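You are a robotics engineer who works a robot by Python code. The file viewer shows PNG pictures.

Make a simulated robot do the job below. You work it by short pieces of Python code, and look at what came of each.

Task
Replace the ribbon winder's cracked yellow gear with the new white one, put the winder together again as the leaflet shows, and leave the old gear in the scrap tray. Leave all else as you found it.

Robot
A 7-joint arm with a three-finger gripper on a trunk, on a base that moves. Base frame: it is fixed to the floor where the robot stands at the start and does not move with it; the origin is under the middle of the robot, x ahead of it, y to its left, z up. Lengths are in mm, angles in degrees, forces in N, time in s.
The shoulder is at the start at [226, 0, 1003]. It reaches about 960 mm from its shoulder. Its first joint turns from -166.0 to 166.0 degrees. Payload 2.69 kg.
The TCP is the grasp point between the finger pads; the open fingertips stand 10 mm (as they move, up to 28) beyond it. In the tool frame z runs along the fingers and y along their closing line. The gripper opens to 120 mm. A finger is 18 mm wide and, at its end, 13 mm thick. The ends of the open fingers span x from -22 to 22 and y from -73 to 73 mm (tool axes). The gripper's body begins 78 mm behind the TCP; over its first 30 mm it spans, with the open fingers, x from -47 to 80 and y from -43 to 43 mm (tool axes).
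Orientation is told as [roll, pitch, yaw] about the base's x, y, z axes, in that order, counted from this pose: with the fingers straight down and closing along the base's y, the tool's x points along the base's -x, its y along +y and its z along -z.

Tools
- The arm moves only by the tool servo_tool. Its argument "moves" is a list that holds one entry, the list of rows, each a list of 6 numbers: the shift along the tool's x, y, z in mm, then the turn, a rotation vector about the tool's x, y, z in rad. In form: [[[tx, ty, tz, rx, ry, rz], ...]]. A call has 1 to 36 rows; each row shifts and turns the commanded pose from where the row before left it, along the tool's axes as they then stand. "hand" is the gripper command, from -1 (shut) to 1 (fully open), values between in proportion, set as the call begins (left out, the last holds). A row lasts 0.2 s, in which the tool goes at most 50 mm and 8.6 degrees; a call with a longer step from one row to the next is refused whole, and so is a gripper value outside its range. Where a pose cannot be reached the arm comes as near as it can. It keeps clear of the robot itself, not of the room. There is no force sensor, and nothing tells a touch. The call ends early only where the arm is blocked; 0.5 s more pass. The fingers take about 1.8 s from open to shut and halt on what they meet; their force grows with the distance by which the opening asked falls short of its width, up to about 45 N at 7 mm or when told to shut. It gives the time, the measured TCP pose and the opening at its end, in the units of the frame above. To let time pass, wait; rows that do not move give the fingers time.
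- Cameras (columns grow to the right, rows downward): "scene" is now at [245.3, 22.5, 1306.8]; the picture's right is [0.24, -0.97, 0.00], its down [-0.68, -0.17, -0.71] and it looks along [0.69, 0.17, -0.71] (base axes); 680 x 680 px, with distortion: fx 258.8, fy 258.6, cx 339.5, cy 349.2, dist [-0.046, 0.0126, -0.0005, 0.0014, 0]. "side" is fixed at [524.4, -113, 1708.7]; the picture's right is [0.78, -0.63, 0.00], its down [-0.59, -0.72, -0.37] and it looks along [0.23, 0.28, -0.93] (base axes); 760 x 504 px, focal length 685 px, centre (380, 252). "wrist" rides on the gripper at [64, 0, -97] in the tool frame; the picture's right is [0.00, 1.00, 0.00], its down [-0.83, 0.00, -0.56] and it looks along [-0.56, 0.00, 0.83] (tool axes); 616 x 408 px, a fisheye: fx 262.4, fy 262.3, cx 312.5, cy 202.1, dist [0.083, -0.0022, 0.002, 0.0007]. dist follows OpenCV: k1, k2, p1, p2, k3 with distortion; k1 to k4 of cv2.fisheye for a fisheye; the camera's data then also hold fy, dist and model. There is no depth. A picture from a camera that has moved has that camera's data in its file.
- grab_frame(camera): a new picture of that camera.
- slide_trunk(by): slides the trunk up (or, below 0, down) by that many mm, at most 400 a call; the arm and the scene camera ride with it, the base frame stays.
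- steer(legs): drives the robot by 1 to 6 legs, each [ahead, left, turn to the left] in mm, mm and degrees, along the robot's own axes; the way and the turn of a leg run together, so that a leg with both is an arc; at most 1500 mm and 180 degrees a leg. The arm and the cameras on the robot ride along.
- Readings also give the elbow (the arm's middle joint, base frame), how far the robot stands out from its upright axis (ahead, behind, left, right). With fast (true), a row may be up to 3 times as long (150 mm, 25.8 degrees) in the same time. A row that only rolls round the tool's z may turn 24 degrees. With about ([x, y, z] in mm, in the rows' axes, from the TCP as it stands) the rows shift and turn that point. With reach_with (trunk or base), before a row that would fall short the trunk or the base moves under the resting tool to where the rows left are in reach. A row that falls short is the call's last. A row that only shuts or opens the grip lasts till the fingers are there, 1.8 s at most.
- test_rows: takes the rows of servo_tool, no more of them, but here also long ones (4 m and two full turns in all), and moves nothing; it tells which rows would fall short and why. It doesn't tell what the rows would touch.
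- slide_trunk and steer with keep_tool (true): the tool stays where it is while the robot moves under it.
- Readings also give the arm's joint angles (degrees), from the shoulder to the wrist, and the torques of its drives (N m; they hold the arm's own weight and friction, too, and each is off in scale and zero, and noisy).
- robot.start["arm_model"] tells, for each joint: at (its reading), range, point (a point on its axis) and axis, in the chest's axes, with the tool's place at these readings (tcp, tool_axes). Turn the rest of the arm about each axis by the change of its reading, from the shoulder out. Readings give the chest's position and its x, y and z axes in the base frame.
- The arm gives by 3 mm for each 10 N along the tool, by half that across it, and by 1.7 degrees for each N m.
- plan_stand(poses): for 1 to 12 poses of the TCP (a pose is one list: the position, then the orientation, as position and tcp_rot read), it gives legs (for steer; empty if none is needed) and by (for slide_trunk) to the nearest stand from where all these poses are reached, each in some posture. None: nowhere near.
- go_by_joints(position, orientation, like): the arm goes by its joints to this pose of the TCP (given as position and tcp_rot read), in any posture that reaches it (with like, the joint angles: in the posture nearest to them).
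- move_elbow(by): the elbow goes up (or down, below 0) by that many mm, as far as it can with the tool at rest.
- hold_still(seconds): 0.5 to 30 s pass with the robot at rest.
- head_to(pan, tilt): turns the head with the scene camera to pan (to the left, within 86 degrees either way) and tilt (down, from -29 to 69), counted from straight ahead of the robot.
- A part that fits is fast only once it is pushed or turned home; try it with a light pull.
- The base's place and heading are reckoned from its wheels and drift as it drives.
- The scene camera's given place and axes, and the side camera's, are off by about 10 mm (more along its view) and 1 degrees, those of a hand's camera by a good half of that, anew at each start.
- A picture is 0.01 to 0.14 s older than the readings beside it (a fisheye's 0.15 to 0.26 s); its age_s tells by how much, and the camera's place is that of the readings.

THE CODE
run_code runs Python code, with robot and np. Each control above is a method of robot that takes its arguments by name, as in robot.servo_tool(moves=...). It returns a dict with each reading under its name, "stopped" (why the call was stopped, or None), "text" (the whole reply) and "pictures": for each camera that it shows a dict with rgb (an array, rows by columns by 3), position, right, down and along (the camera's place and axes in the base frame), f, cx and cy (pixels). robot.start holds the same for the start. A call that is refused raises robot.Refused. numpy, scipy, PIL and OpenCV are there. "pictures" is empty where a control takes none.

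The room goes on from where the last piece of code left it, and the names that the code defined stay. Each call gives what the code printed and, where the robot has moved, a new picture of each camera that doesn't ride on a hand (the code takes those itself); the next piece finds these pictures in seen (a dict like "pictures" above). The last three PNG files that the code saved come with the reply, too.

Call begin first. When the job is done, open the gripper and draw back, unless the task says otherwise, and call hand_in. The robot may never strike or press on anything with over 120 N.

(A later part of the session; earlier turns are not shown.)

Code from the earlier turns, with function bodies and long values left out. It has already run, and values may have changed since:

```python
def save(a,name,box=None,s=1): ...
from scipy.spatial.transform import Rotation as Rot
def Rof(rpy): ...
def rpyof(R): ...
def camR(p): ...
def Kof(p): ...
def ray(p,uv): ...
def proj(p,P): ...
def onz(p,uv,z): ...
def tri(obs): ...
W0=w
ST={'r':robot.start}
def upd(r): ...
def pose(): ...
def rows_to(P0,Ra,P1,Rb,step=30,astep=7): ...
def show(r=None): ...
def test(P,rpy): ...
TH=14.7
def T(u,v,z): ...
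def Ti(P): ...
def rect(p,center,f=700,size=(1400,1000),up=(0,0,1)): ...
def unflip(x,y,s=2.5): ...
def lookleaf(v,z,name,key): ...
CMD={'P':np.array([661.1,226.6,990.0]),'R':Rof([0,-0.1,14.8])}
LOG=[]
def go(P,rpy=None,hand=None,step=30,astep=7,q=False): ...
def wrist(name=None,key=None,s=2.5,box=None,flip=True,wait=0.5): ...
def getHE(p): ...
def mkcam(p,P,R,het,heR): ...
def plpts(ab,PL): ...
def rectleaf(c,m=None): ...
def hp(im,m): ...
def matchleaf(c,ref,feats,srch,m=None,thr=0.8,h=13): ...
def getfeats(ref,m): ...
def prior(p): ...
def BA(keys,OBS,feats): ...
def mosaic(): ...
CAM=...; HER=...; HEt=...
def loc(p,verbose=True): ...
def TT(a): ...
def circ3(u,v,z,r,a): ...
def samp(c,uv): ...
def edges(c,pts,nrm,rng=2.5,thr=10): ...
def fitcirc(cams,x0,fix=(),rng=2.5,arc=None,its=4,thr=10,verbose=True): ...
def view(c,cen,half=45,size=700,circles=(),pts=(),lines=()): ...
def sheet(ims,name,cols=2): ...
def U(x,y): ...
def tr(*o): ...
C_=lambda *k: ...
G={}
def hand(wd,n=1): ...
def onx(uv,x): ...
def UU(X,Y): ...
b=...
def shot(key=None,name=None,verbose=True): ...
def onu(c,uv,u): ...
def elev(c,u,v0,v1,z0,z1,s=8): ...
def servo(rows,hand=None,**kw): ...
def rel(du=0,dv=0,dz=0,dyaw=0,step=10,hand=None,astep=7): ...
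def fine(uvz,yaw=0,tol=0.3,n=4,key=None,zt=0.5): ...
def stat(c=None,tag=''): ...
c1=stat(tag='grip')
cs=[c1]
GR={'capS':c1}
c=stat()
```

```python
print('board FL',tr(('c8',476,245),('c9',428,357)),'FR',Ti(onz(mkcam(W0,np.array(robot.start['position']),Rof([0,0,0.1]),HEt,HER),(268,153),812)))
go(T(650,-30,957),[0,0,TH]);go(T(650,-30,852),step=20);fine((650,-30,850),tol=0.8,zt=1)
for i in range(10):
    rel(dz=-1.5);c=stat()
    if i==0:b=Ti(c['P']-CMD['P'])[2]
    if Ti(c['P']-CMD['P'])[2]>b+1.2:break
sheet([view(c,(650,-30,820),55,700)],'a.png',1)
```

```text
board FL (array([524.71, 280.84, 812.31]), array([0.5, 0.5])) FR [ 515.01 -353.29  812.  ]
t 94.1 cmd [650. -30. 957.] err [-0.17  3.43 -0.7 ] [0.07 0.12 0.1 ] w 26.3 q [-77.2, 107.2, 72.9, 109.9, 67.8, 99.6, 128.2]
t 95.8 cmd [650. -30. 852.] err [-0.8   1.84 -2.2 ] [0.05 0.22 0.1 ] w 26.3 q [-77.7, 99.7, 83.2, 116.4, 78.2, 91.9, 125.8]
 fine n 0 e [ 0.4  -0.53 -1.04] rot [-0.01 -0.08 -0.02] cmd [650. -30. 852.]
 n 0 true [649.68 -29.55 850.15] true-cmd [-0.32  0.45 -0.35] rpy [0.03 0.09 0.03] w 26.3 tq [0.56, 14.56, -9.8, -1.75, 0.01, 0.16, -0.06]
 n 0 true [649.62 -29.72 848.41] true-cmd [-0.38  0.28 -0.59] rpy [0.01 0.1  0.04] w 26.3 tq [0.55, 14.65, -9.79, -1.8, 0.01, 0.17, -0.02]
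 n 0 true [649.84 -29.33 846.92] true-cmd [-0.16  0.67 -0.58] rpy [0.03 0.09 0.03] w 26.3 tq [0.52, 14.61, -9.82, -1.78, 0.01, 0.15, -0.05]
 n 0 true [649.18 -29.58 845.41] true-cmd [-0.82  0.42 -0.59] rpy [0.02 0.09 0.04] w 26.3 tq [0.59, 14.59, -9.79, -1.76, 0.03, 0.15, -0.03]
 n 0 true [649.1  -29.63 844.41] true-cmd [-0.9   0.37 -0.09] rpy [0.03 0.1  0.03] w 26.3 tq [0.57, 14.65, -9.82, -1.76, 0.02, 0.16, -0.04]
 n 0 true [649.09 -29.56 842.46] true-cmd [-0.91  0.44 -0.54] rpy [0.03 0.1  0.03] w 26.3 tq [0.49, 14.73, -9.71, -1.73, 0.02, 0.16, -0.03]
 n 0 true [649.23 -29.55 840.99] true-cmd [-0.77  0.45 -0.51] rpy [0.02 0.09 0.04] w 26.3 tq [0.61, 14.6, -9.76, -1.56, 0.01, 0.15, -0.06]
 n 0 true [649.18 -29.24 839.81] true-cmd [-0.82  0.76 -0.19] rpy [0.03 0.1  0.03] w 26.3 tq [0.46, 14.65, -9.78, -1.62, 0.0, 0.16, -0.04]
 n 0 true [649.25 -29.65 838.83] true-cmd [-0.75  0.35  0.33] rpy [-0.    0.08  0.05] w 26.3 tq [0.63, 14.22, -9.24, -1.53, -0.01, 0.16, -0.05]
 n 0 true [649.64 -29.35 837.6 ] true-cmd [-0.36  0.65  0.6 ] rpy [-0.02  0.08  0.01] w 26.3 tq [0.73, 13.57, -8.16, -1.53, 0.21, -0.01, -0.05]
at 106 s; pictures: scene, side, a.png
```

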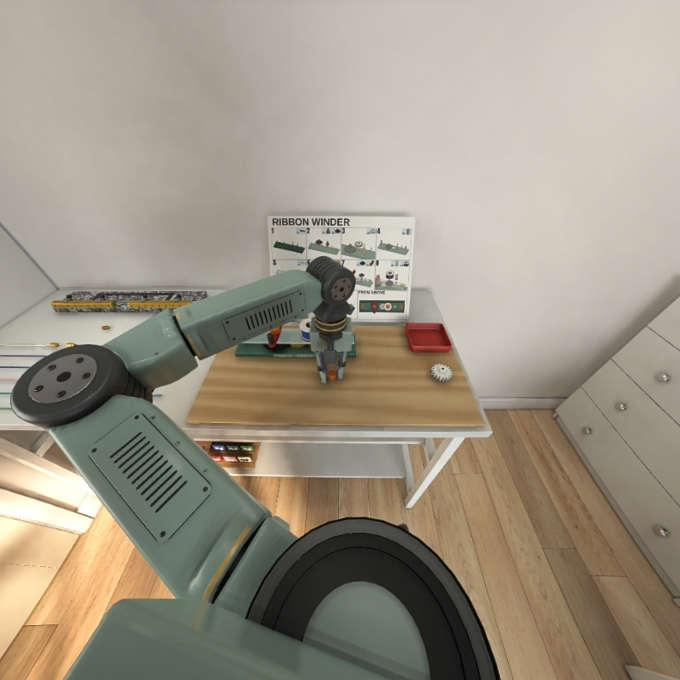

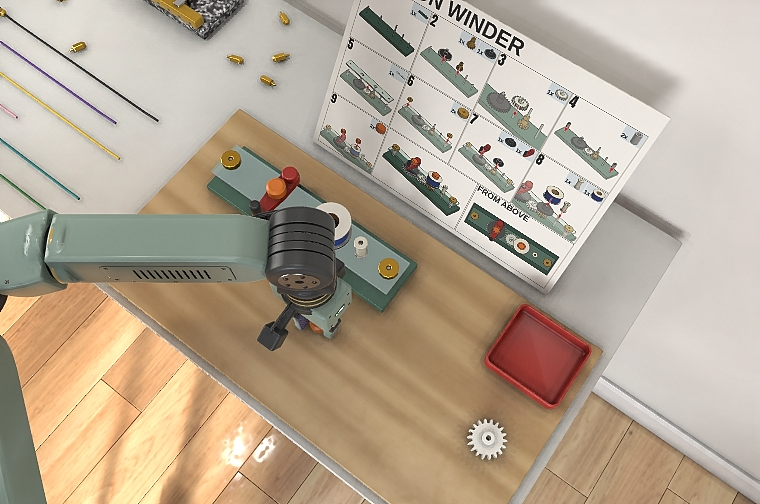

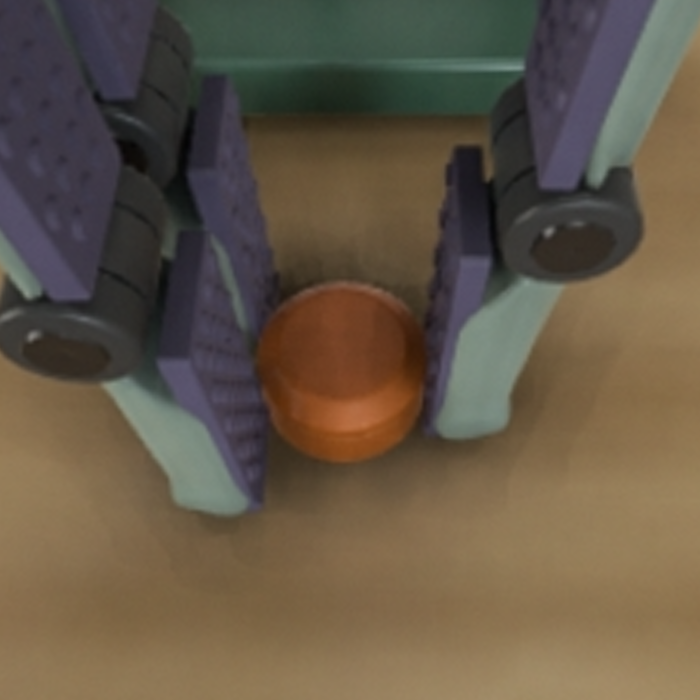

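```python
AM=robot.start['arm_model']
def jac(q=None):
    q=np.array(ST['r']['joint angles'] if q is None else q,float);R=np.eye(3);t=np.zeros(3);ax=[];pt=[]
    for i in range(7):
        a=R@np.array(AM['axis'][i]);p=R@np.array(AM['point'][i])+t;ax.append(a);pt.append(p)
        Ri=Rot.from_rotvec(a/np.linalg.norm(a)*np.radians(q[i]-AM['at'][i])).as_matrix();R=Ri@R;t=Ri@(t-p)+p
    tip=R@np.array(AM['tcp'])+t+np.array([0,0,-25])
    return np.array([np.cross(a,tip-p)/1000 for a,p in zip(ax,pt)])
def tq(n=3):
    return np.mean([robot.grab_frame(camera='wrist')['joint torques'] if 0 else upd(robot.hold_still(seconds=0.5))['joint torques'] for i in range(n)],0)
def force(t0,t1=None):
    t1=np.array(ST['r']['joint torques']) if t1 is None else t1
    return Ti(-np.linalg.lstsq(jac()[:6],(t1-t0)[:6],rcond=None)[0])
print('F',force(np.array([0.55,14.65,-9.78,-1.72,0.01,0.16,-0.04])))
rel(dz=2);hand(44);rel(dz=40,step=15)
BZ=810
go(T(660,-200,900),[0,0,TH]);go(T(700,-230,880),[0,0,TH]);
test(T(730,-215,850),[0,0,TH])
c=shot('t1');print(rpyof(c['R']))
for yaw in (-60,-90):
    test(T(660,-220,860),rpyof(Rot.from_euler('z',TH+yaw,degrees=True).as_matrix()@Rof([0,-50,0])))
```

```text
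F [-0.81  0.32  4.96]
t 110.2 cmd [ 660. -200.  900.] err [ 0.95  3.03 -2.1 ] [0.12 0.34 0.1 ] w 44.1 q [-53.1, 106.7, 82.5, 107.3, 71.7, 92.3, 109.5]
t 111.0 cmd [ 700. -230.  880.] err [-0.96  0.09 -1.7 ] [-0.    0.41 -0.  ] w 44.1 q [-45.7, 104.8, 86.5, 98.5, 74.5, 91.4, 111.8]
every row is in reach
loc n 23 rms 0.06 tcp [ 699.53 -229.5   878.63] rpy [-0.06  0.31  0.  ] -cmd [-0.47  0.5  -1.37]
[-0.06  0.31 14.7 ]
every row is in reach
would fall short: row 10, 11, 12, 13 (row 10: joint 7 at its end (1 is at the shoulder); short by 3.0 mm and 8.0 degrees; another posture of the arm reaches the last pose; with reach_with the robot looks for a place from which the rows are in reach)
at 111 s; pictures: scene, side
```

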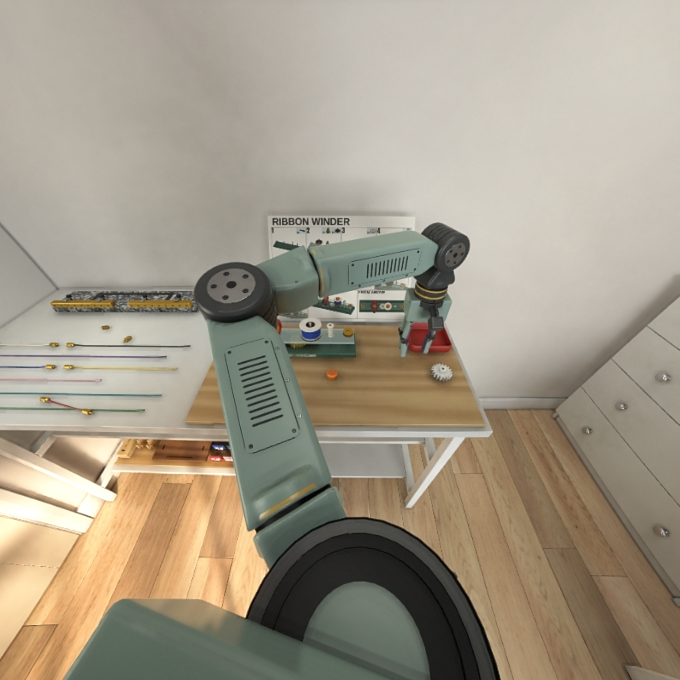

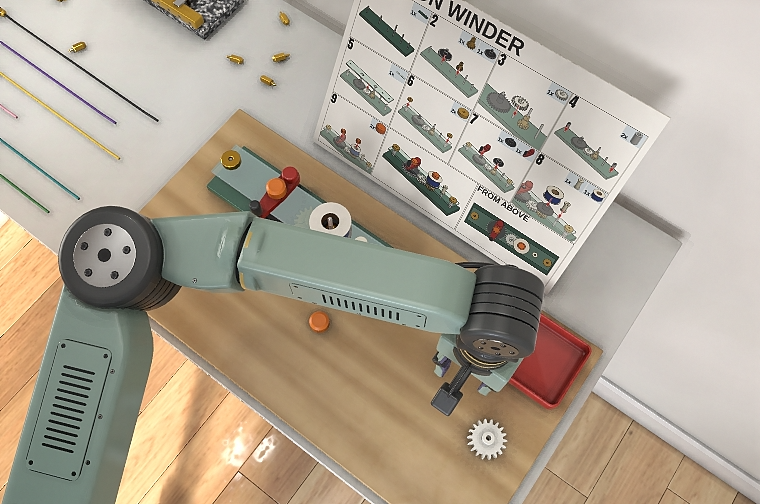

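```python
hand(120)
go(T(640,-250,910),[0,-20,TH-25])
test(T(620,-265,868),[0,-55,TH-45])
go(T(620,-265,890),[0,-55,TH-45]);go(T(620,-265,868),step=10)
c=shot('g3','b.png')
g=G['wg']
sheet([view(c,(652,-295.5,822),40,900,[g,(*g[:2],810,8),(*g[:2],827,25)])],'a.png',1)
```

```text
t 114.4 cmd [ 640. -250.  910.] err [-1.6 -0.6 -2.1] [ 0.09 -0.02 -0.27] w 119.9 q [-55.5, 106.5, 77.5, 123.8, 86.8, 80.9, 118.9]
every row is in reach
t 116.0 cmd [ 620. -265.  890.] err [-1.34  1.79 -1.1 ] [ 0.15 -0.09 -0.25] w 119.9 q [-73.4, 89.9, 85.5, 146.7, 129.1, 54.9, 124.1]
t 117.1 cmd [ 620. -265.  868.] err [-0.3   1.83 -0.9 ] [ 0.1   0.06 -0.12] w 119.9 q [-73.4, 87.7, 89.5, 146.7, 133.7, 54.6, 123.8]
loc n 18 rms 0.04 tcp [ 619.77 -263.92  867.14] rpy [  0.1  -54.87 -45.28] -cmd [-0.23  1.08 -0.86]
at 118 s; pictures: scene, side, b.png, a.png
```

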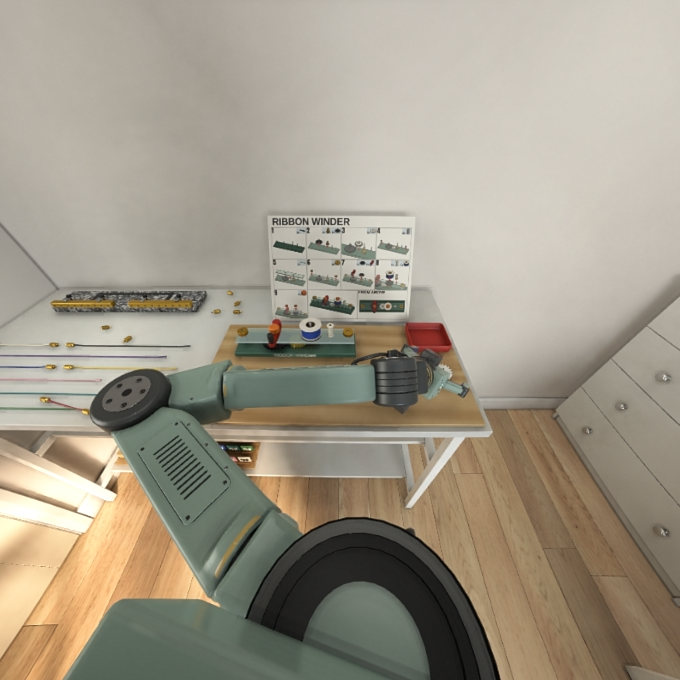

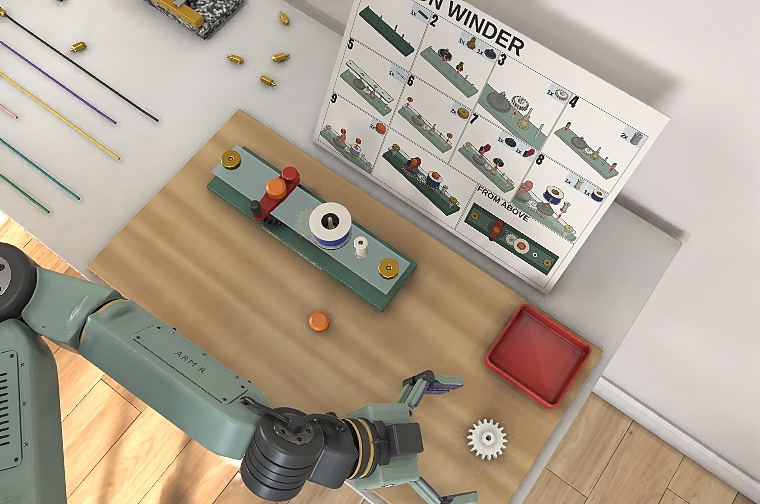

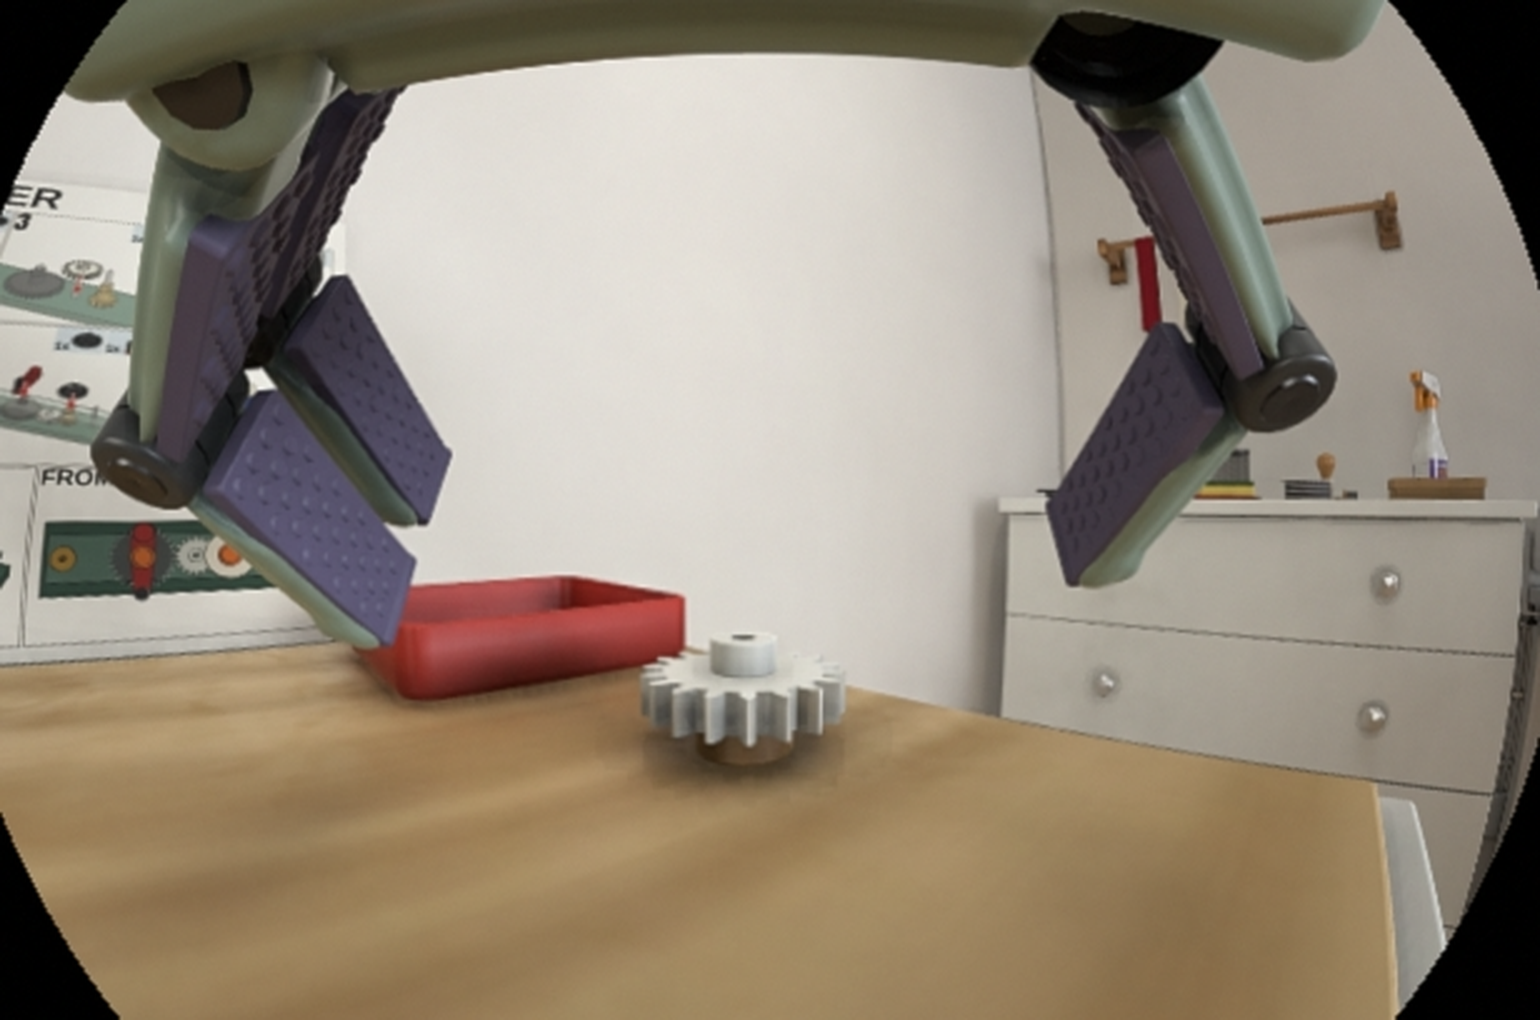

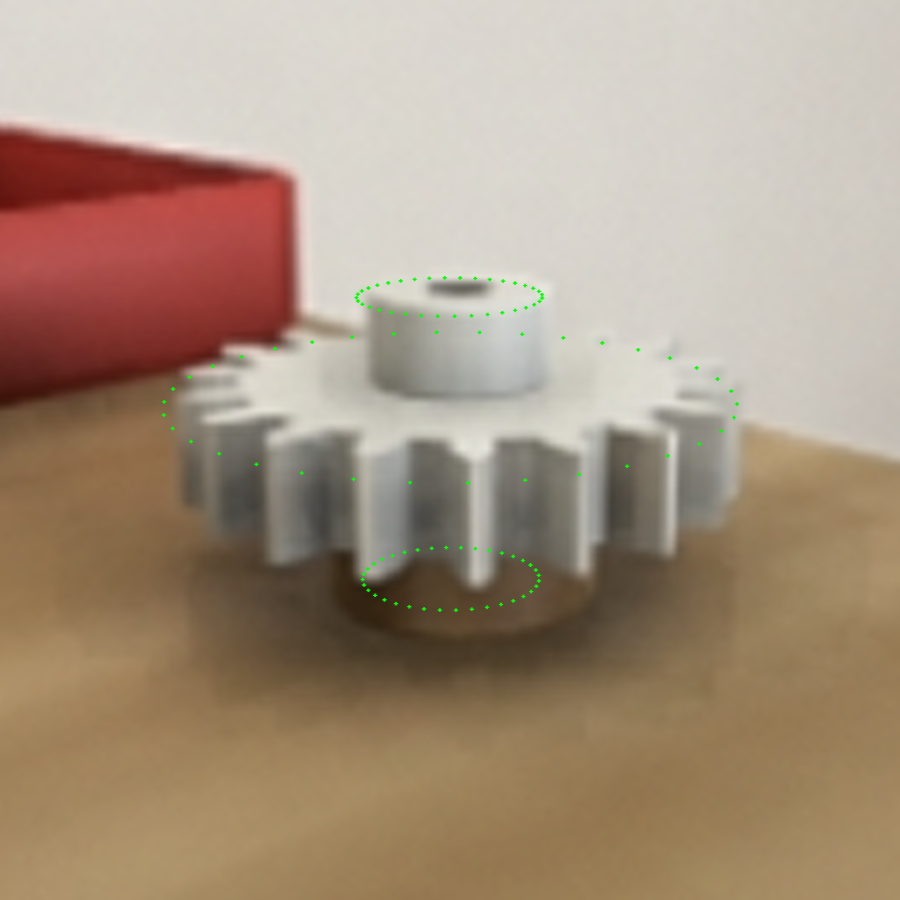

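```python
go(T(620,-265,910),step=15);go(T(660,-200,960),[0,0,TH])
def tipz(wd): return np.interp(wd,[0,14,26,40,60,80,120],[26,27.2,27.7,28,26.6,23.7,10])
def approach(u,v,z,wd,yaw=0,up=35,safe=965,key=None):
    if abs(ST['r']['width']-wd)>1.5: hand(wd)
    cur=Ti(CMD['P'])
    if cur[2]<safe-1: go(T(cur[0],cur[1],safe),q=True,step=25)
    go(T(u,v,max(safe,z+up)),[0,0,TH+yaw],q=True);go(T(u,v,z+up),q=True,step=20)
    fine((u,v,z+up),yaw,tol=0.6,zt=1,n=3);rel(dz=-up+1,step=7)
    return fine((u,v,z),yaw,key=key,tol=0.35)
def look(c,cen,circles=(),half=50,name='a.png',size=800,**kw): sheet([view(c,cen,half,size,circles,**kw)],name,1)
c=approach(753.9,122.8,895.2,44,key='capC0')
look(c,(753.9,122.8,872),[G['capC']])
```

```text
t 118.6 cmd [ 620. -265.  910.] err [-1.32  1.48 -0.1 ] [ 0.05  0.2  -0.18] w 119.9 q [-73.3, 92.0, 81.4, 146.4, 124.3, 55.5, 124.3]
t 121.0 cmd [ 660. -200.  960.] err [-1.2   1.94 -1.5 ] [ 0.05  0.22 -0.3 ] w 119.9 q [-53.4, 112.4, 78.4, 103.6, 65.2, 95.2, 112.0]
 fine n 88 e [-1.1  -0.11  3.16] rot [-0.12 -0.18  0.31] cmd [753.9 122.8 930.2]
 fine n 89 e [ 0.23 -0.07 -1.49] rot [-0.1  -0.19 -0.19] cmd [752.8  122.69 933.36]
 fine n 88 e [ 0.15 -0.13 -0.39] rot [-0.1  -0.18 -0.17] cmd [753.03 122.62 931.87]
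 fine n 59 e [ 0.71 -0.91 -2.06] rot [-0.2   0.31  0.28] cmd [753.03 122.62 897.87]
 fine n 61 e [-0.42  0.   -0.05] rot [ 0.42 -0.06 -0.23] cmd [753.74 121.71 895.81]
 fine n 59 e [ 0.56  0.02 -0.1 ] rot [-0.08 -0.16 -0.21] cmd [753.32 121.71 895.76]
 fine n 58 e [-0.42  0.05 -0.03] rot [-0.08 -0.16  0.27] cmd [753.88 121.73 895.66]
at 134 s; pictures: scene, side, a.png
```

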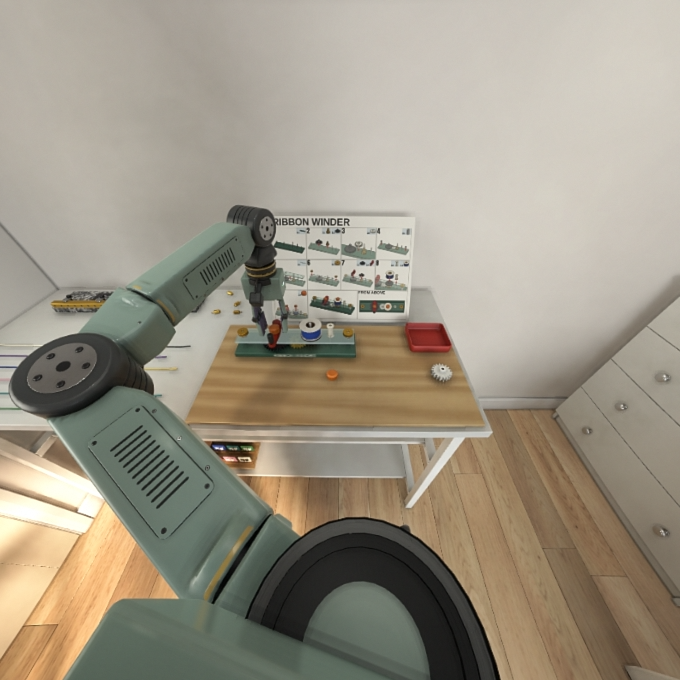

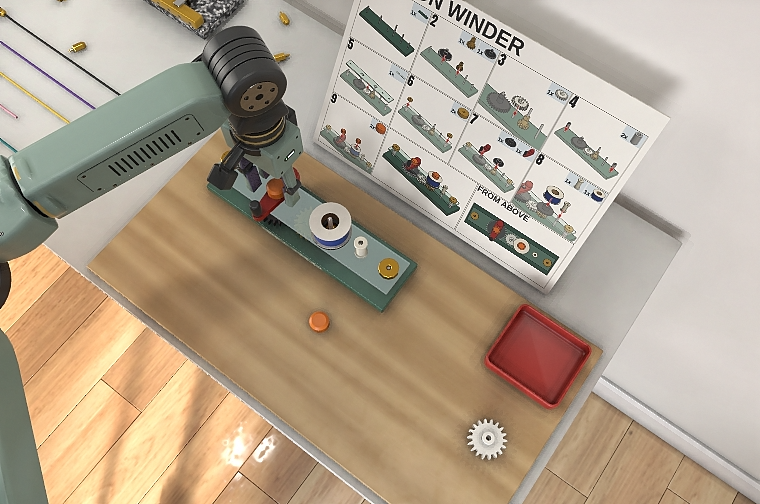

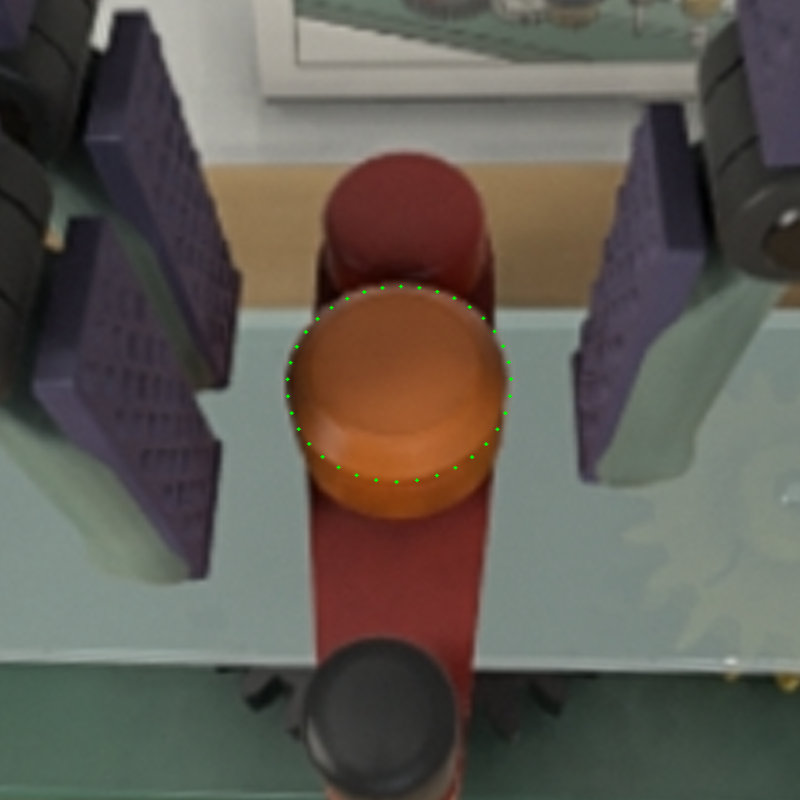

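```python
def fine(uvz,yaw=0,tol=0.35,n=4,key=None,zt=0.6,rt=0.35,quiet=False):
    for i in range(n):
        c=shot(key,verbose=False);e=np.array(uvz,float)-Ti(c['P']);er=Rot.from_matrix(Rof([0,0,TH+yaw])@c['R'].T).as_rotvec()
        ok=c['n']<6 or (np.abs(e[:2]).max()<tol and abs(e[2])<zt and np.degrees(np.abs(er).max())<rt) or i==n-1
        if ok or not quiet:print(' fine',i,'n',c['n'],'e',e,'rot',np.degrees(er),'cmd',Ti(CMD['P']))
        if ok:break
        d=np.sign(e)*np.maximum(np.abs(e)-0.3,0.45*np.abs(e));er[np.abs(er)<np.radians(rt*0.7)]=0
        go(CMD['P']+T(*d),Rot.from_rotvec(er*0.6).as_matrix()@CMD['R'],q=True)
    return c
def stat(c=None,tag='',t0=None):
    c=c or shot(verbose=False)
    print(tag,'n',c['n'],'true',Ti(c['P']),'t-c',Ti(c['P']-CMD['P']),'rpy',rpyof(c['R'])-[0,0,TH],'w',ST['r']['width'],'F' ,force(t0) if t0 is not None else '');return c
def TQ(): return np.array(ST['r']['joint torques'])
def setdown(u,v,z,yaw=0,safe=965,Fc=1.5,wd=44,up=40):
    cur=Ti(CMD['P'])
    if cur[2]<safe-1: go(T(cur[0],cur[1],safe),q=True,step=20)
    go(T(u,v,safe),[0,0,TH+yaw],q=True,step=25);go(T(u,v,z+12),step=18,q=True);rel(dz=-6,step=3)
    t0=tq(2)
    for i in range(14):
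        rel(dz=-1);F=force(t0,tq(1))
        if F[2]>Fc:break
    print('contact cmd',Ti(CMD['P']),'meas',Ti(pose()[0]),'F',F,'i',i)
    if F[2]<=Fc: raise RuntimeError('no contact')
    return Ti(CMD['P'])
t0=TQ();hand(18,2);GR['capC']=stat(tag='grip',t0=t0)
for i in range(4):
    rel(dz=1.5);stat(tag='up',t0=t0)
rel(dz=10,step=3);stat(t0=t0)
rel(dz=35,step=10);c=stat(t0=t0);CAM['capC2']=c
look(c,(753.9,122.8,872))
```

```text
grip n 57 true [754.32 122.44 895.2 ] t-c [ 0.44  0.72 -0.46] rpy [ 0.05  0.13 -0.21] w 26.3 F [-0.21 -0.61  0.12]
up n 57 true [754.34 122.48 895.22] t-c [ 0.46  0.76 -1.94] rpy [-0.07  0.19 -0.23] w 26.3 F [-0.96 -0.36 -4.93]
up n 57 true [754.68 122.55 896.2 ] t-c [ 0.79  0.83 -2.46] rpy [-0.15  0.14 -0.27] w 26.3 F [-0.22  0.03  0.33]
up n 58 true [754.71 122.51 899.45] t-c [ 0.83  0.79 -0.72] rpy [ 0.09  0.12 -0.25] w 26.3 F [-0.3  -0.21  0.07]
up n 60 true [754.67 122.51 901.32] t-c [ 0.79  0.79 -0.34] rpy [ 0.09  0.11 -0.25] w 26.3 F [-0.22 -0.25  0.06]
 n 66 true [754.51 122.55 911.05] t-c [ 0.62  0.83 -0.61] rpy [ 0.1   0.13 -0.25] w 26.3 F [-0.51 -0.17  0.57]
 n 89 true [754.63 122.98 945.73] t-c [ 0.75  1.26 -0.93] rpy [ 0.09  0.09 -0.26] w 26.3 F [-0.64 -0.49  0.92]
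at 143 s; pictures: scene, side, a.png
```

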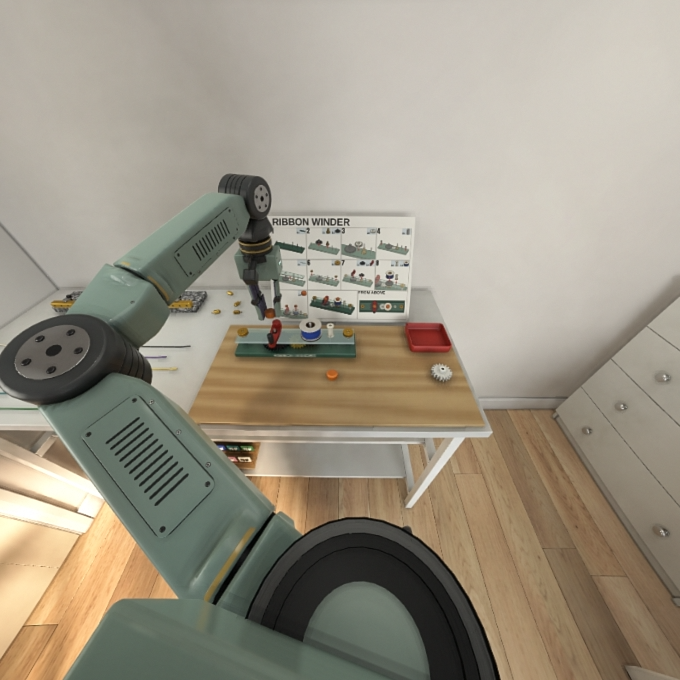

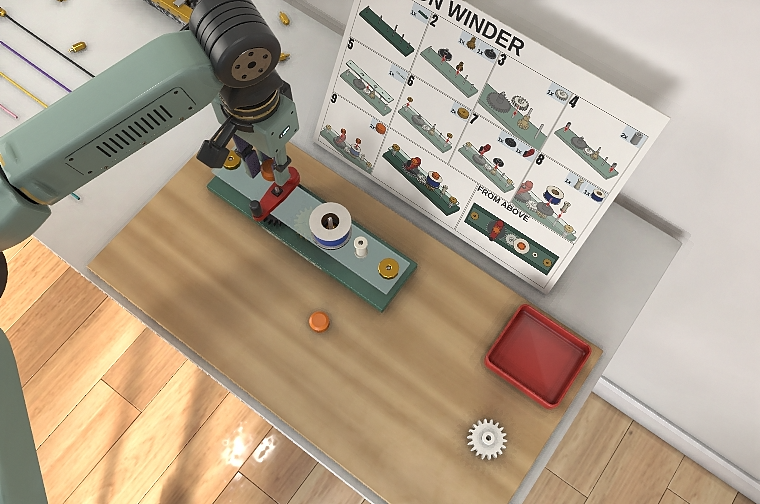

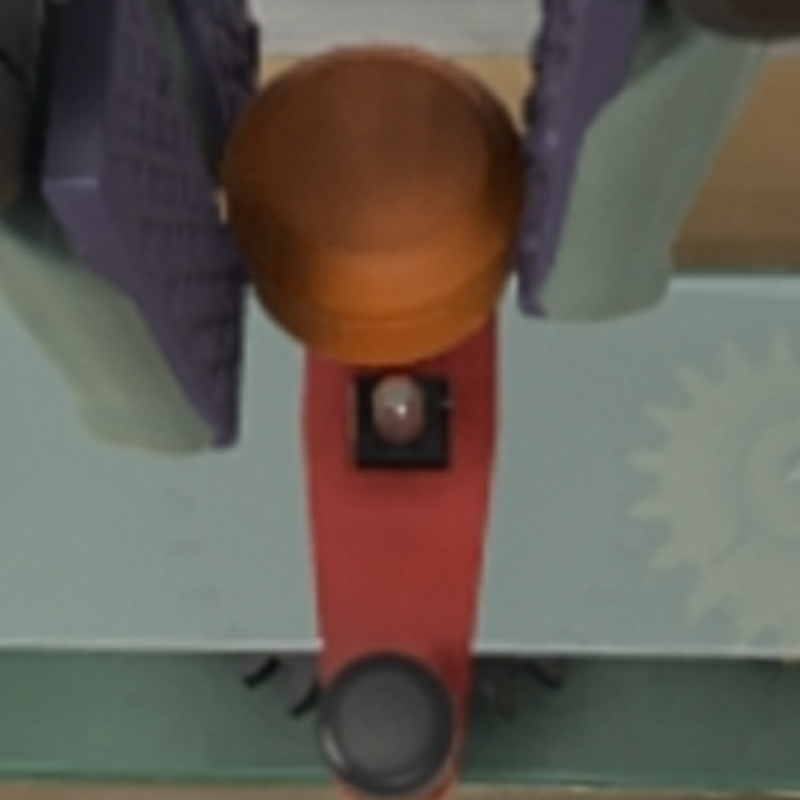

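```python
PLACE={'capS':np.array([649.3,-29,839.3])}
PLACE['capC']=setdown(650,170,839.7)
rel(dz=0.5);hand(44);rel(dz=40,step=15)
go(T(690,110,950),[0,0,TH],q=True);shot('p0')
c=approach(752.9,-22.8,858+27.5,30,key='rol0')
look(c,(752.9,-22.8,872),[G['roller']])
```

```text
contact cmd [650.  170.  836.7] meas [649.19 171.99 838.5 ] F [0.08 0.08 2.7 ] i 8
loc n 87 rms 0.05 tcp [691.89 110.26 948.4 ] rpy [ 0.06  0.09 -0.24] -cmd [ 1.89  0.26 -1.6 ]
 fine 0 n 49 e [-0.07 -1.51  0.64] rot [-0.05 -0.07  0.19] cmd [752.9 -22.8 920.5]
 fine 1 n 48 e [-0.23 -0.44  0.71] rot [-0.01 -0.    0.27] cmd [752.87 -24.01 920.84]
 fine 0 n 36 e [-0.53 -0.87 -4.9 ] rot [-0.17  0.21  0.1 ] cmd [752.87 -24.01 886.84]
 fine 1 n 36 e [-0.52 -0.06 -1.44] rot [-0.25  0.41  0.01] cmd [752.63 -24.58 882.24]
 fine 2 n 36 e [-0.37  0.22 -0.26] rot [ 0.08  0.12 -0.08] cmd [752.4  -24.61 881.1 ]
 fine 3 n 36 e [-0.32  0.26 -0.27] rot [ 0.08  0.11 -0.1 ] cmd [752.23 -24.51 880.98]
at 171 s; pictures: scene, side, a.png
```

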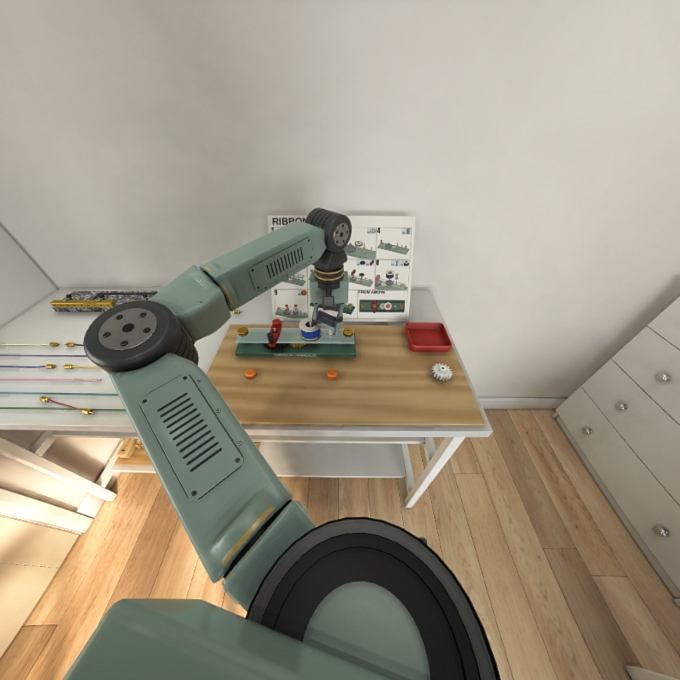

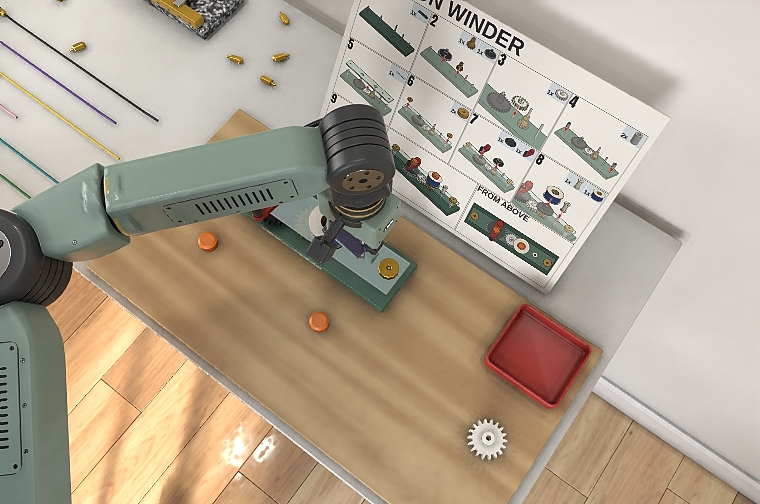

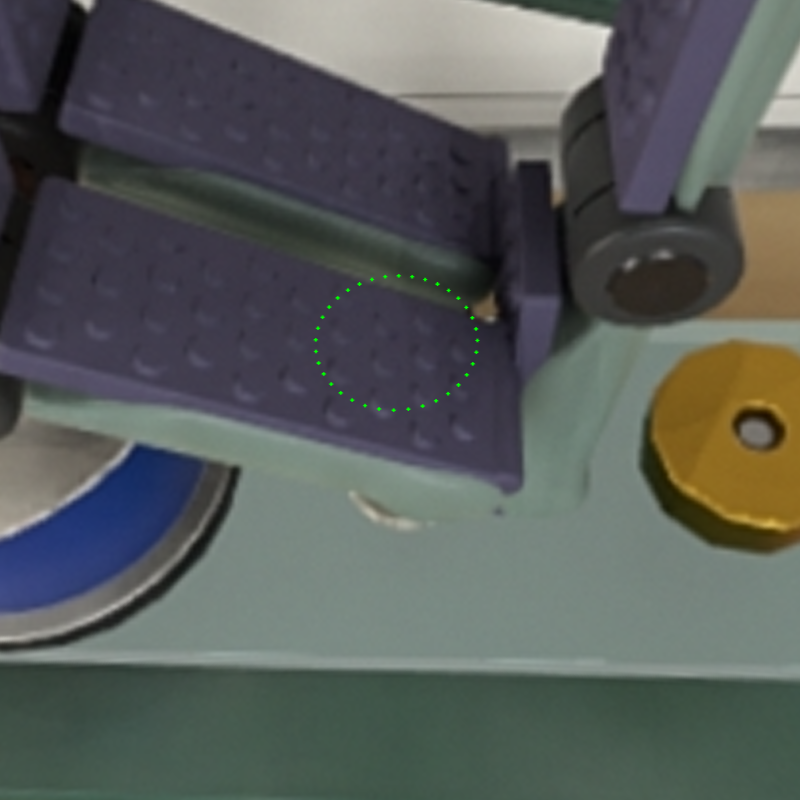

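```python
rel(dz=15,step=3);stat()
rel(dz=30,step=5);c=stat();CAM['t2']=c
rel(dz=20,step=10);hand(120);c2=shot('t3','b.png')
sheet([view(x,(753,0,872),60,800,[G['roller'],G['spool'],G['nutRb']]) for x in (c,c2)],'a.png',2)
```

```text
n 35 true [752.37 -25.24 897.19] t-c [ 0.14 -0.73  1.21] rpy [-0.13  0.14 -0.08] w 31.2 F 
 n 52 true [752.86 -23.63 924.33] t-c [ 0.63  0.88 -1.65] rpy [0.03 0.31 0.03] w 30.6 F 
loc n 72 rms 0.04 tcp [753.37 -23.68 944.49] rpy [ 0.06  0.38 -0.02] -cmd [ 1.14  0.83 -1.49]
at 179 s; pictures: scene, side, b.png, a.png
```

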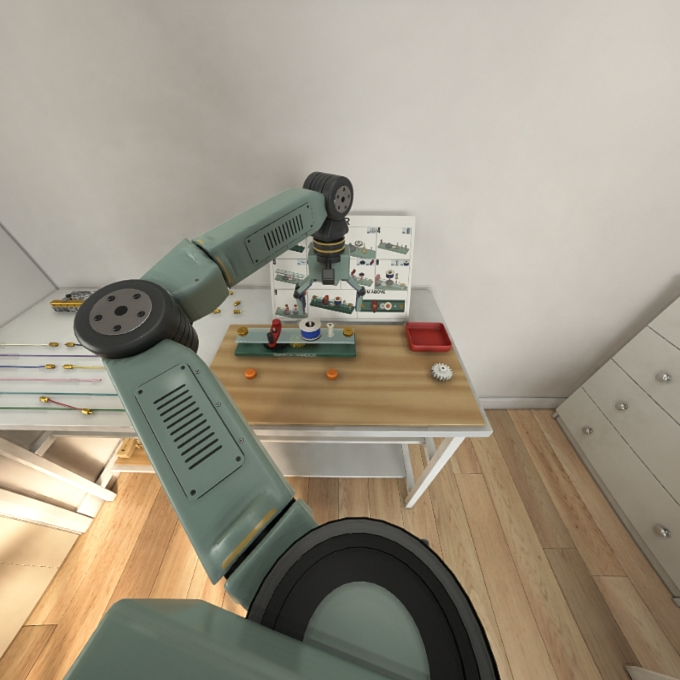

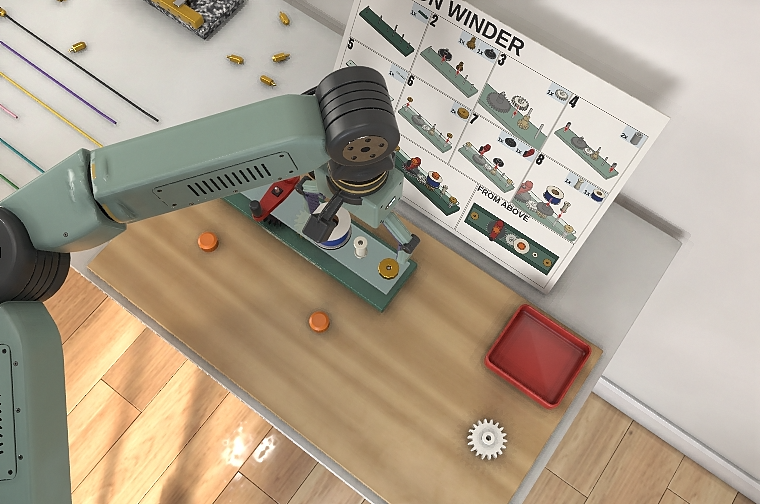

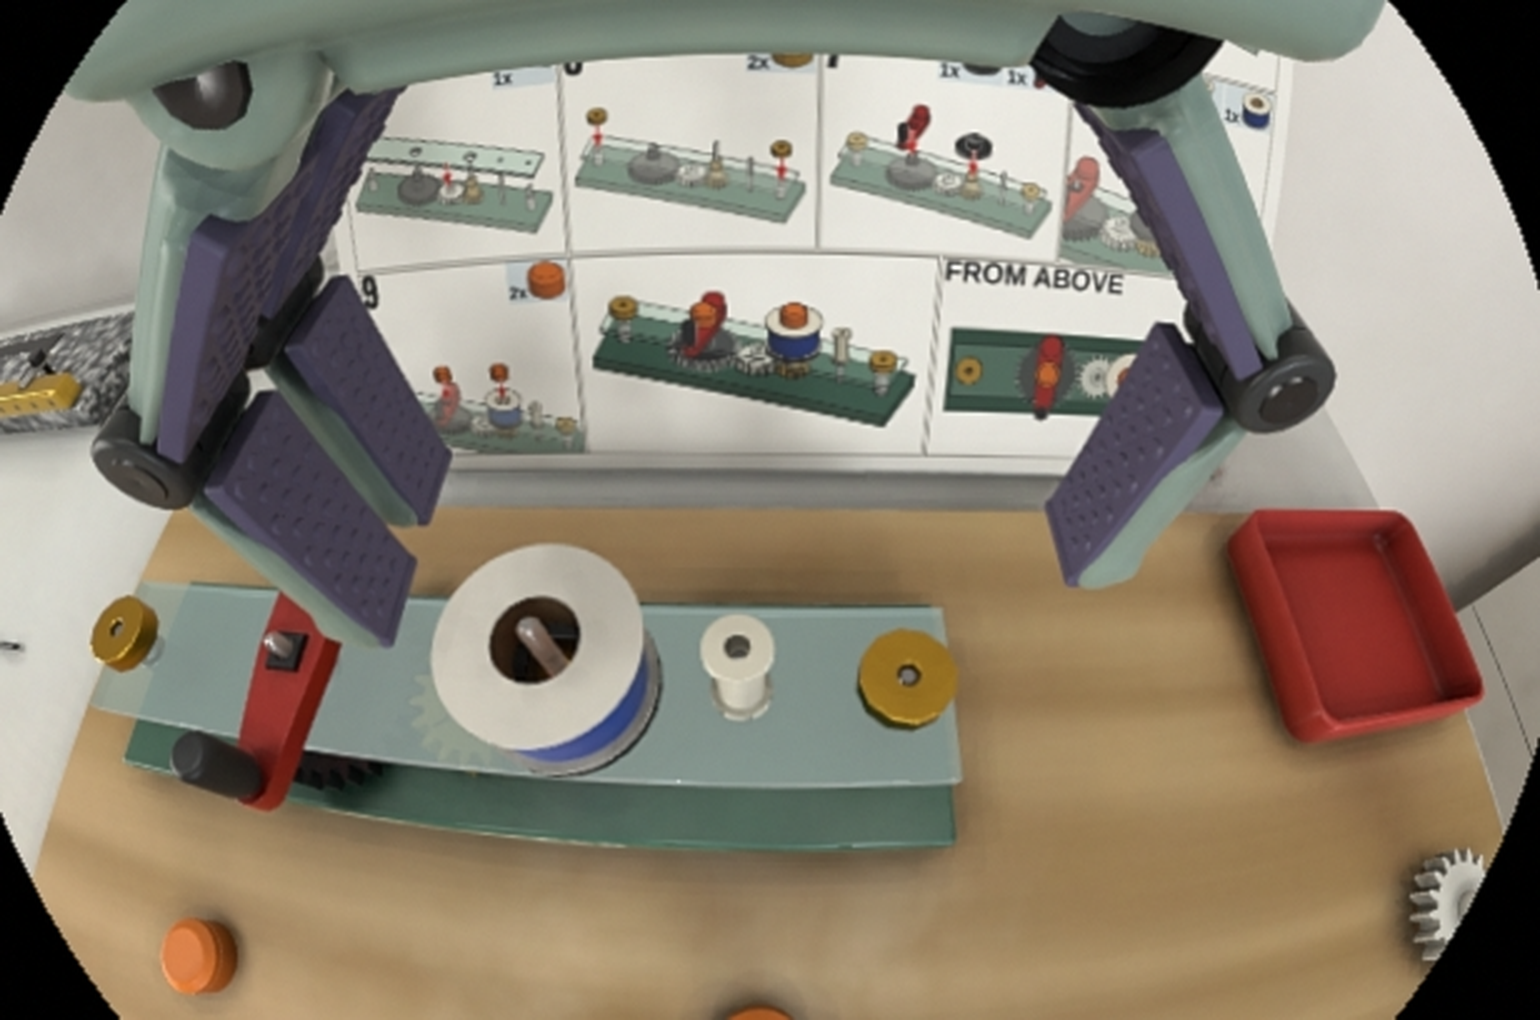

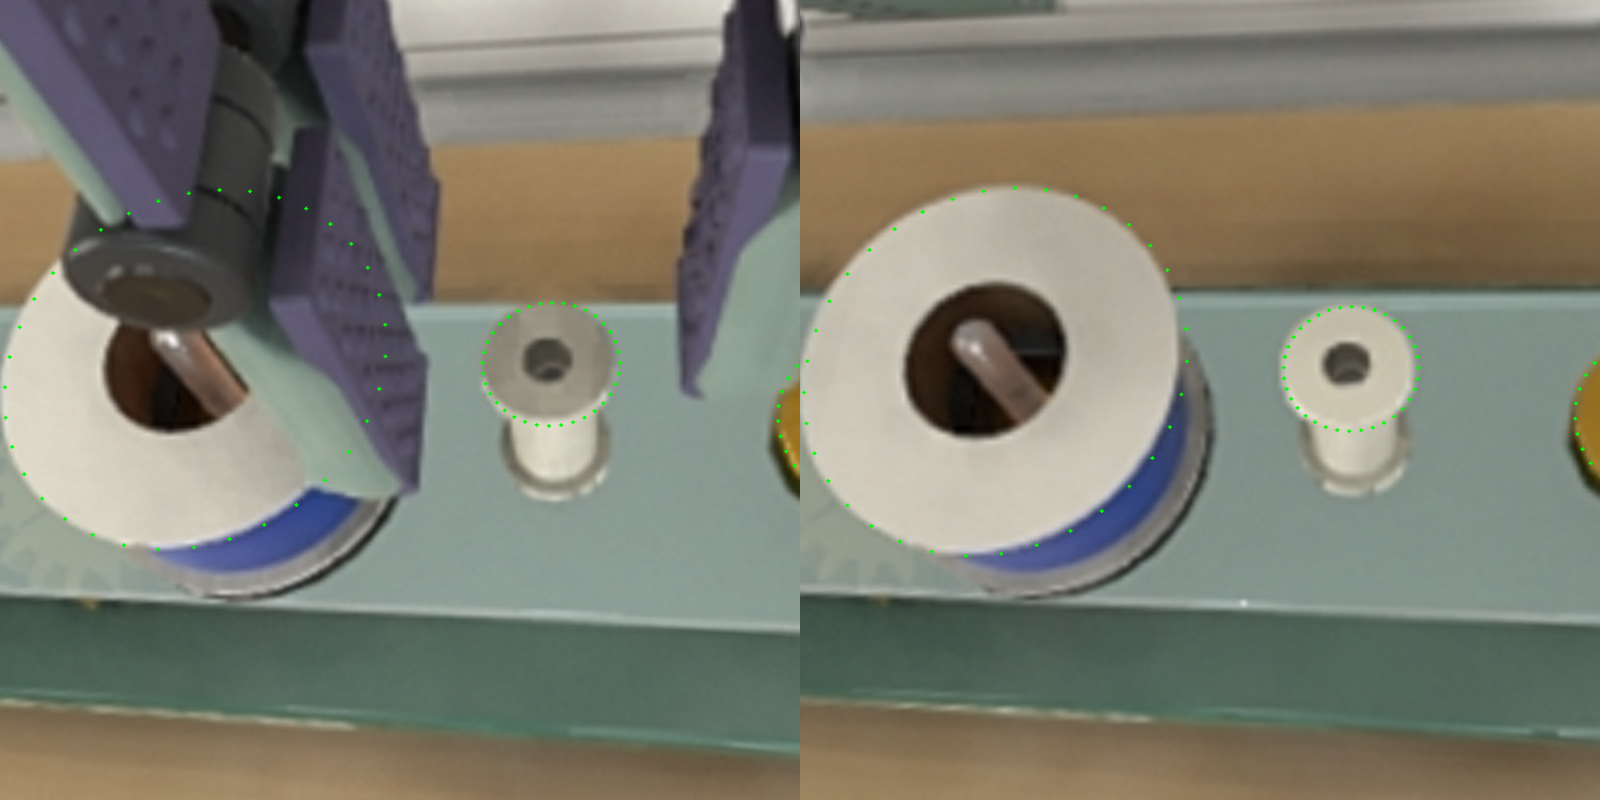

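```python
def descend(dz,st=6,Fmax=3.5):
    t0=TQ();n=int(np.ceil(dz/st))
    for i in range(n):
        rel(dz=-dz/n,step=4);F=force(t0)
        if F[2]>Fmax or np.hypot(F[0],F[1])>Fmax+1.5:
            F=force(t0,tq(1))
            if F[2]>Fmax or np.hypot(F[0],F[1])>Fmax+1.5:
                print('contact at',Ti(CMD['P']),F);rel(dz=dz/n+2);raise RuntimeError('contact')
def approach(u,v,z,wd,yaw=0,up=35,safe=965,key=None):
    cur=Ti(CMD['P'])
    if cur[2]<safe-1: go(T(cur[0],cur[1],safe),q=True,step=25)
    if abs(ST['r']['width']-wd)>1.5: hand(wd)
    go(T(u,v,max(safe,z+up)),[0,0,TH+yaw],q=True);go(T(u,v,z+up),q=True,step=20)
    fine((u,v,z+up),yaw,tol=0.6,zt=1,n=3,quiet=True);descend(up-1)
    return fine((u,v,z),yaw,key=key,tol=0.35)
c=approach(753.4,28.2,890,74,yaw=90,up=40,key='sp0')
look(c,(753.4,28,875),[G['spool'],G['roller']],60)
```

```text
fine 0 n 39 e [ 0.26 -0.47  0.8 ] rot [ 0.04 -0.28  0.04] cmd [753.4  28.2 930. ]
 fine 0 n 23 e [-0.47 -1.32 -0.25] rot [ 0.03 -0.28  0.03] cmd [753.4  28.2 891. ]
 fine 1 n 23 e [-0.07 -0.7   0.03] rot [ 0.01 -0.25  0.02] cmd [753.19  27.18 890.89]
 fine 2 n 22 e [-0.05  0.34  1.  ] rot [ 0.01 -0.29  0.01] cmd [753.16  26.78 890.9 ]
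 fine 3 n 23 e [ 0.07  0.33 -0.1 ] rot [-0.12  0.21  0.02] cmd [753.14  26.94 891.6 ]
at 193 s; pictures: scene, side, a.png
```

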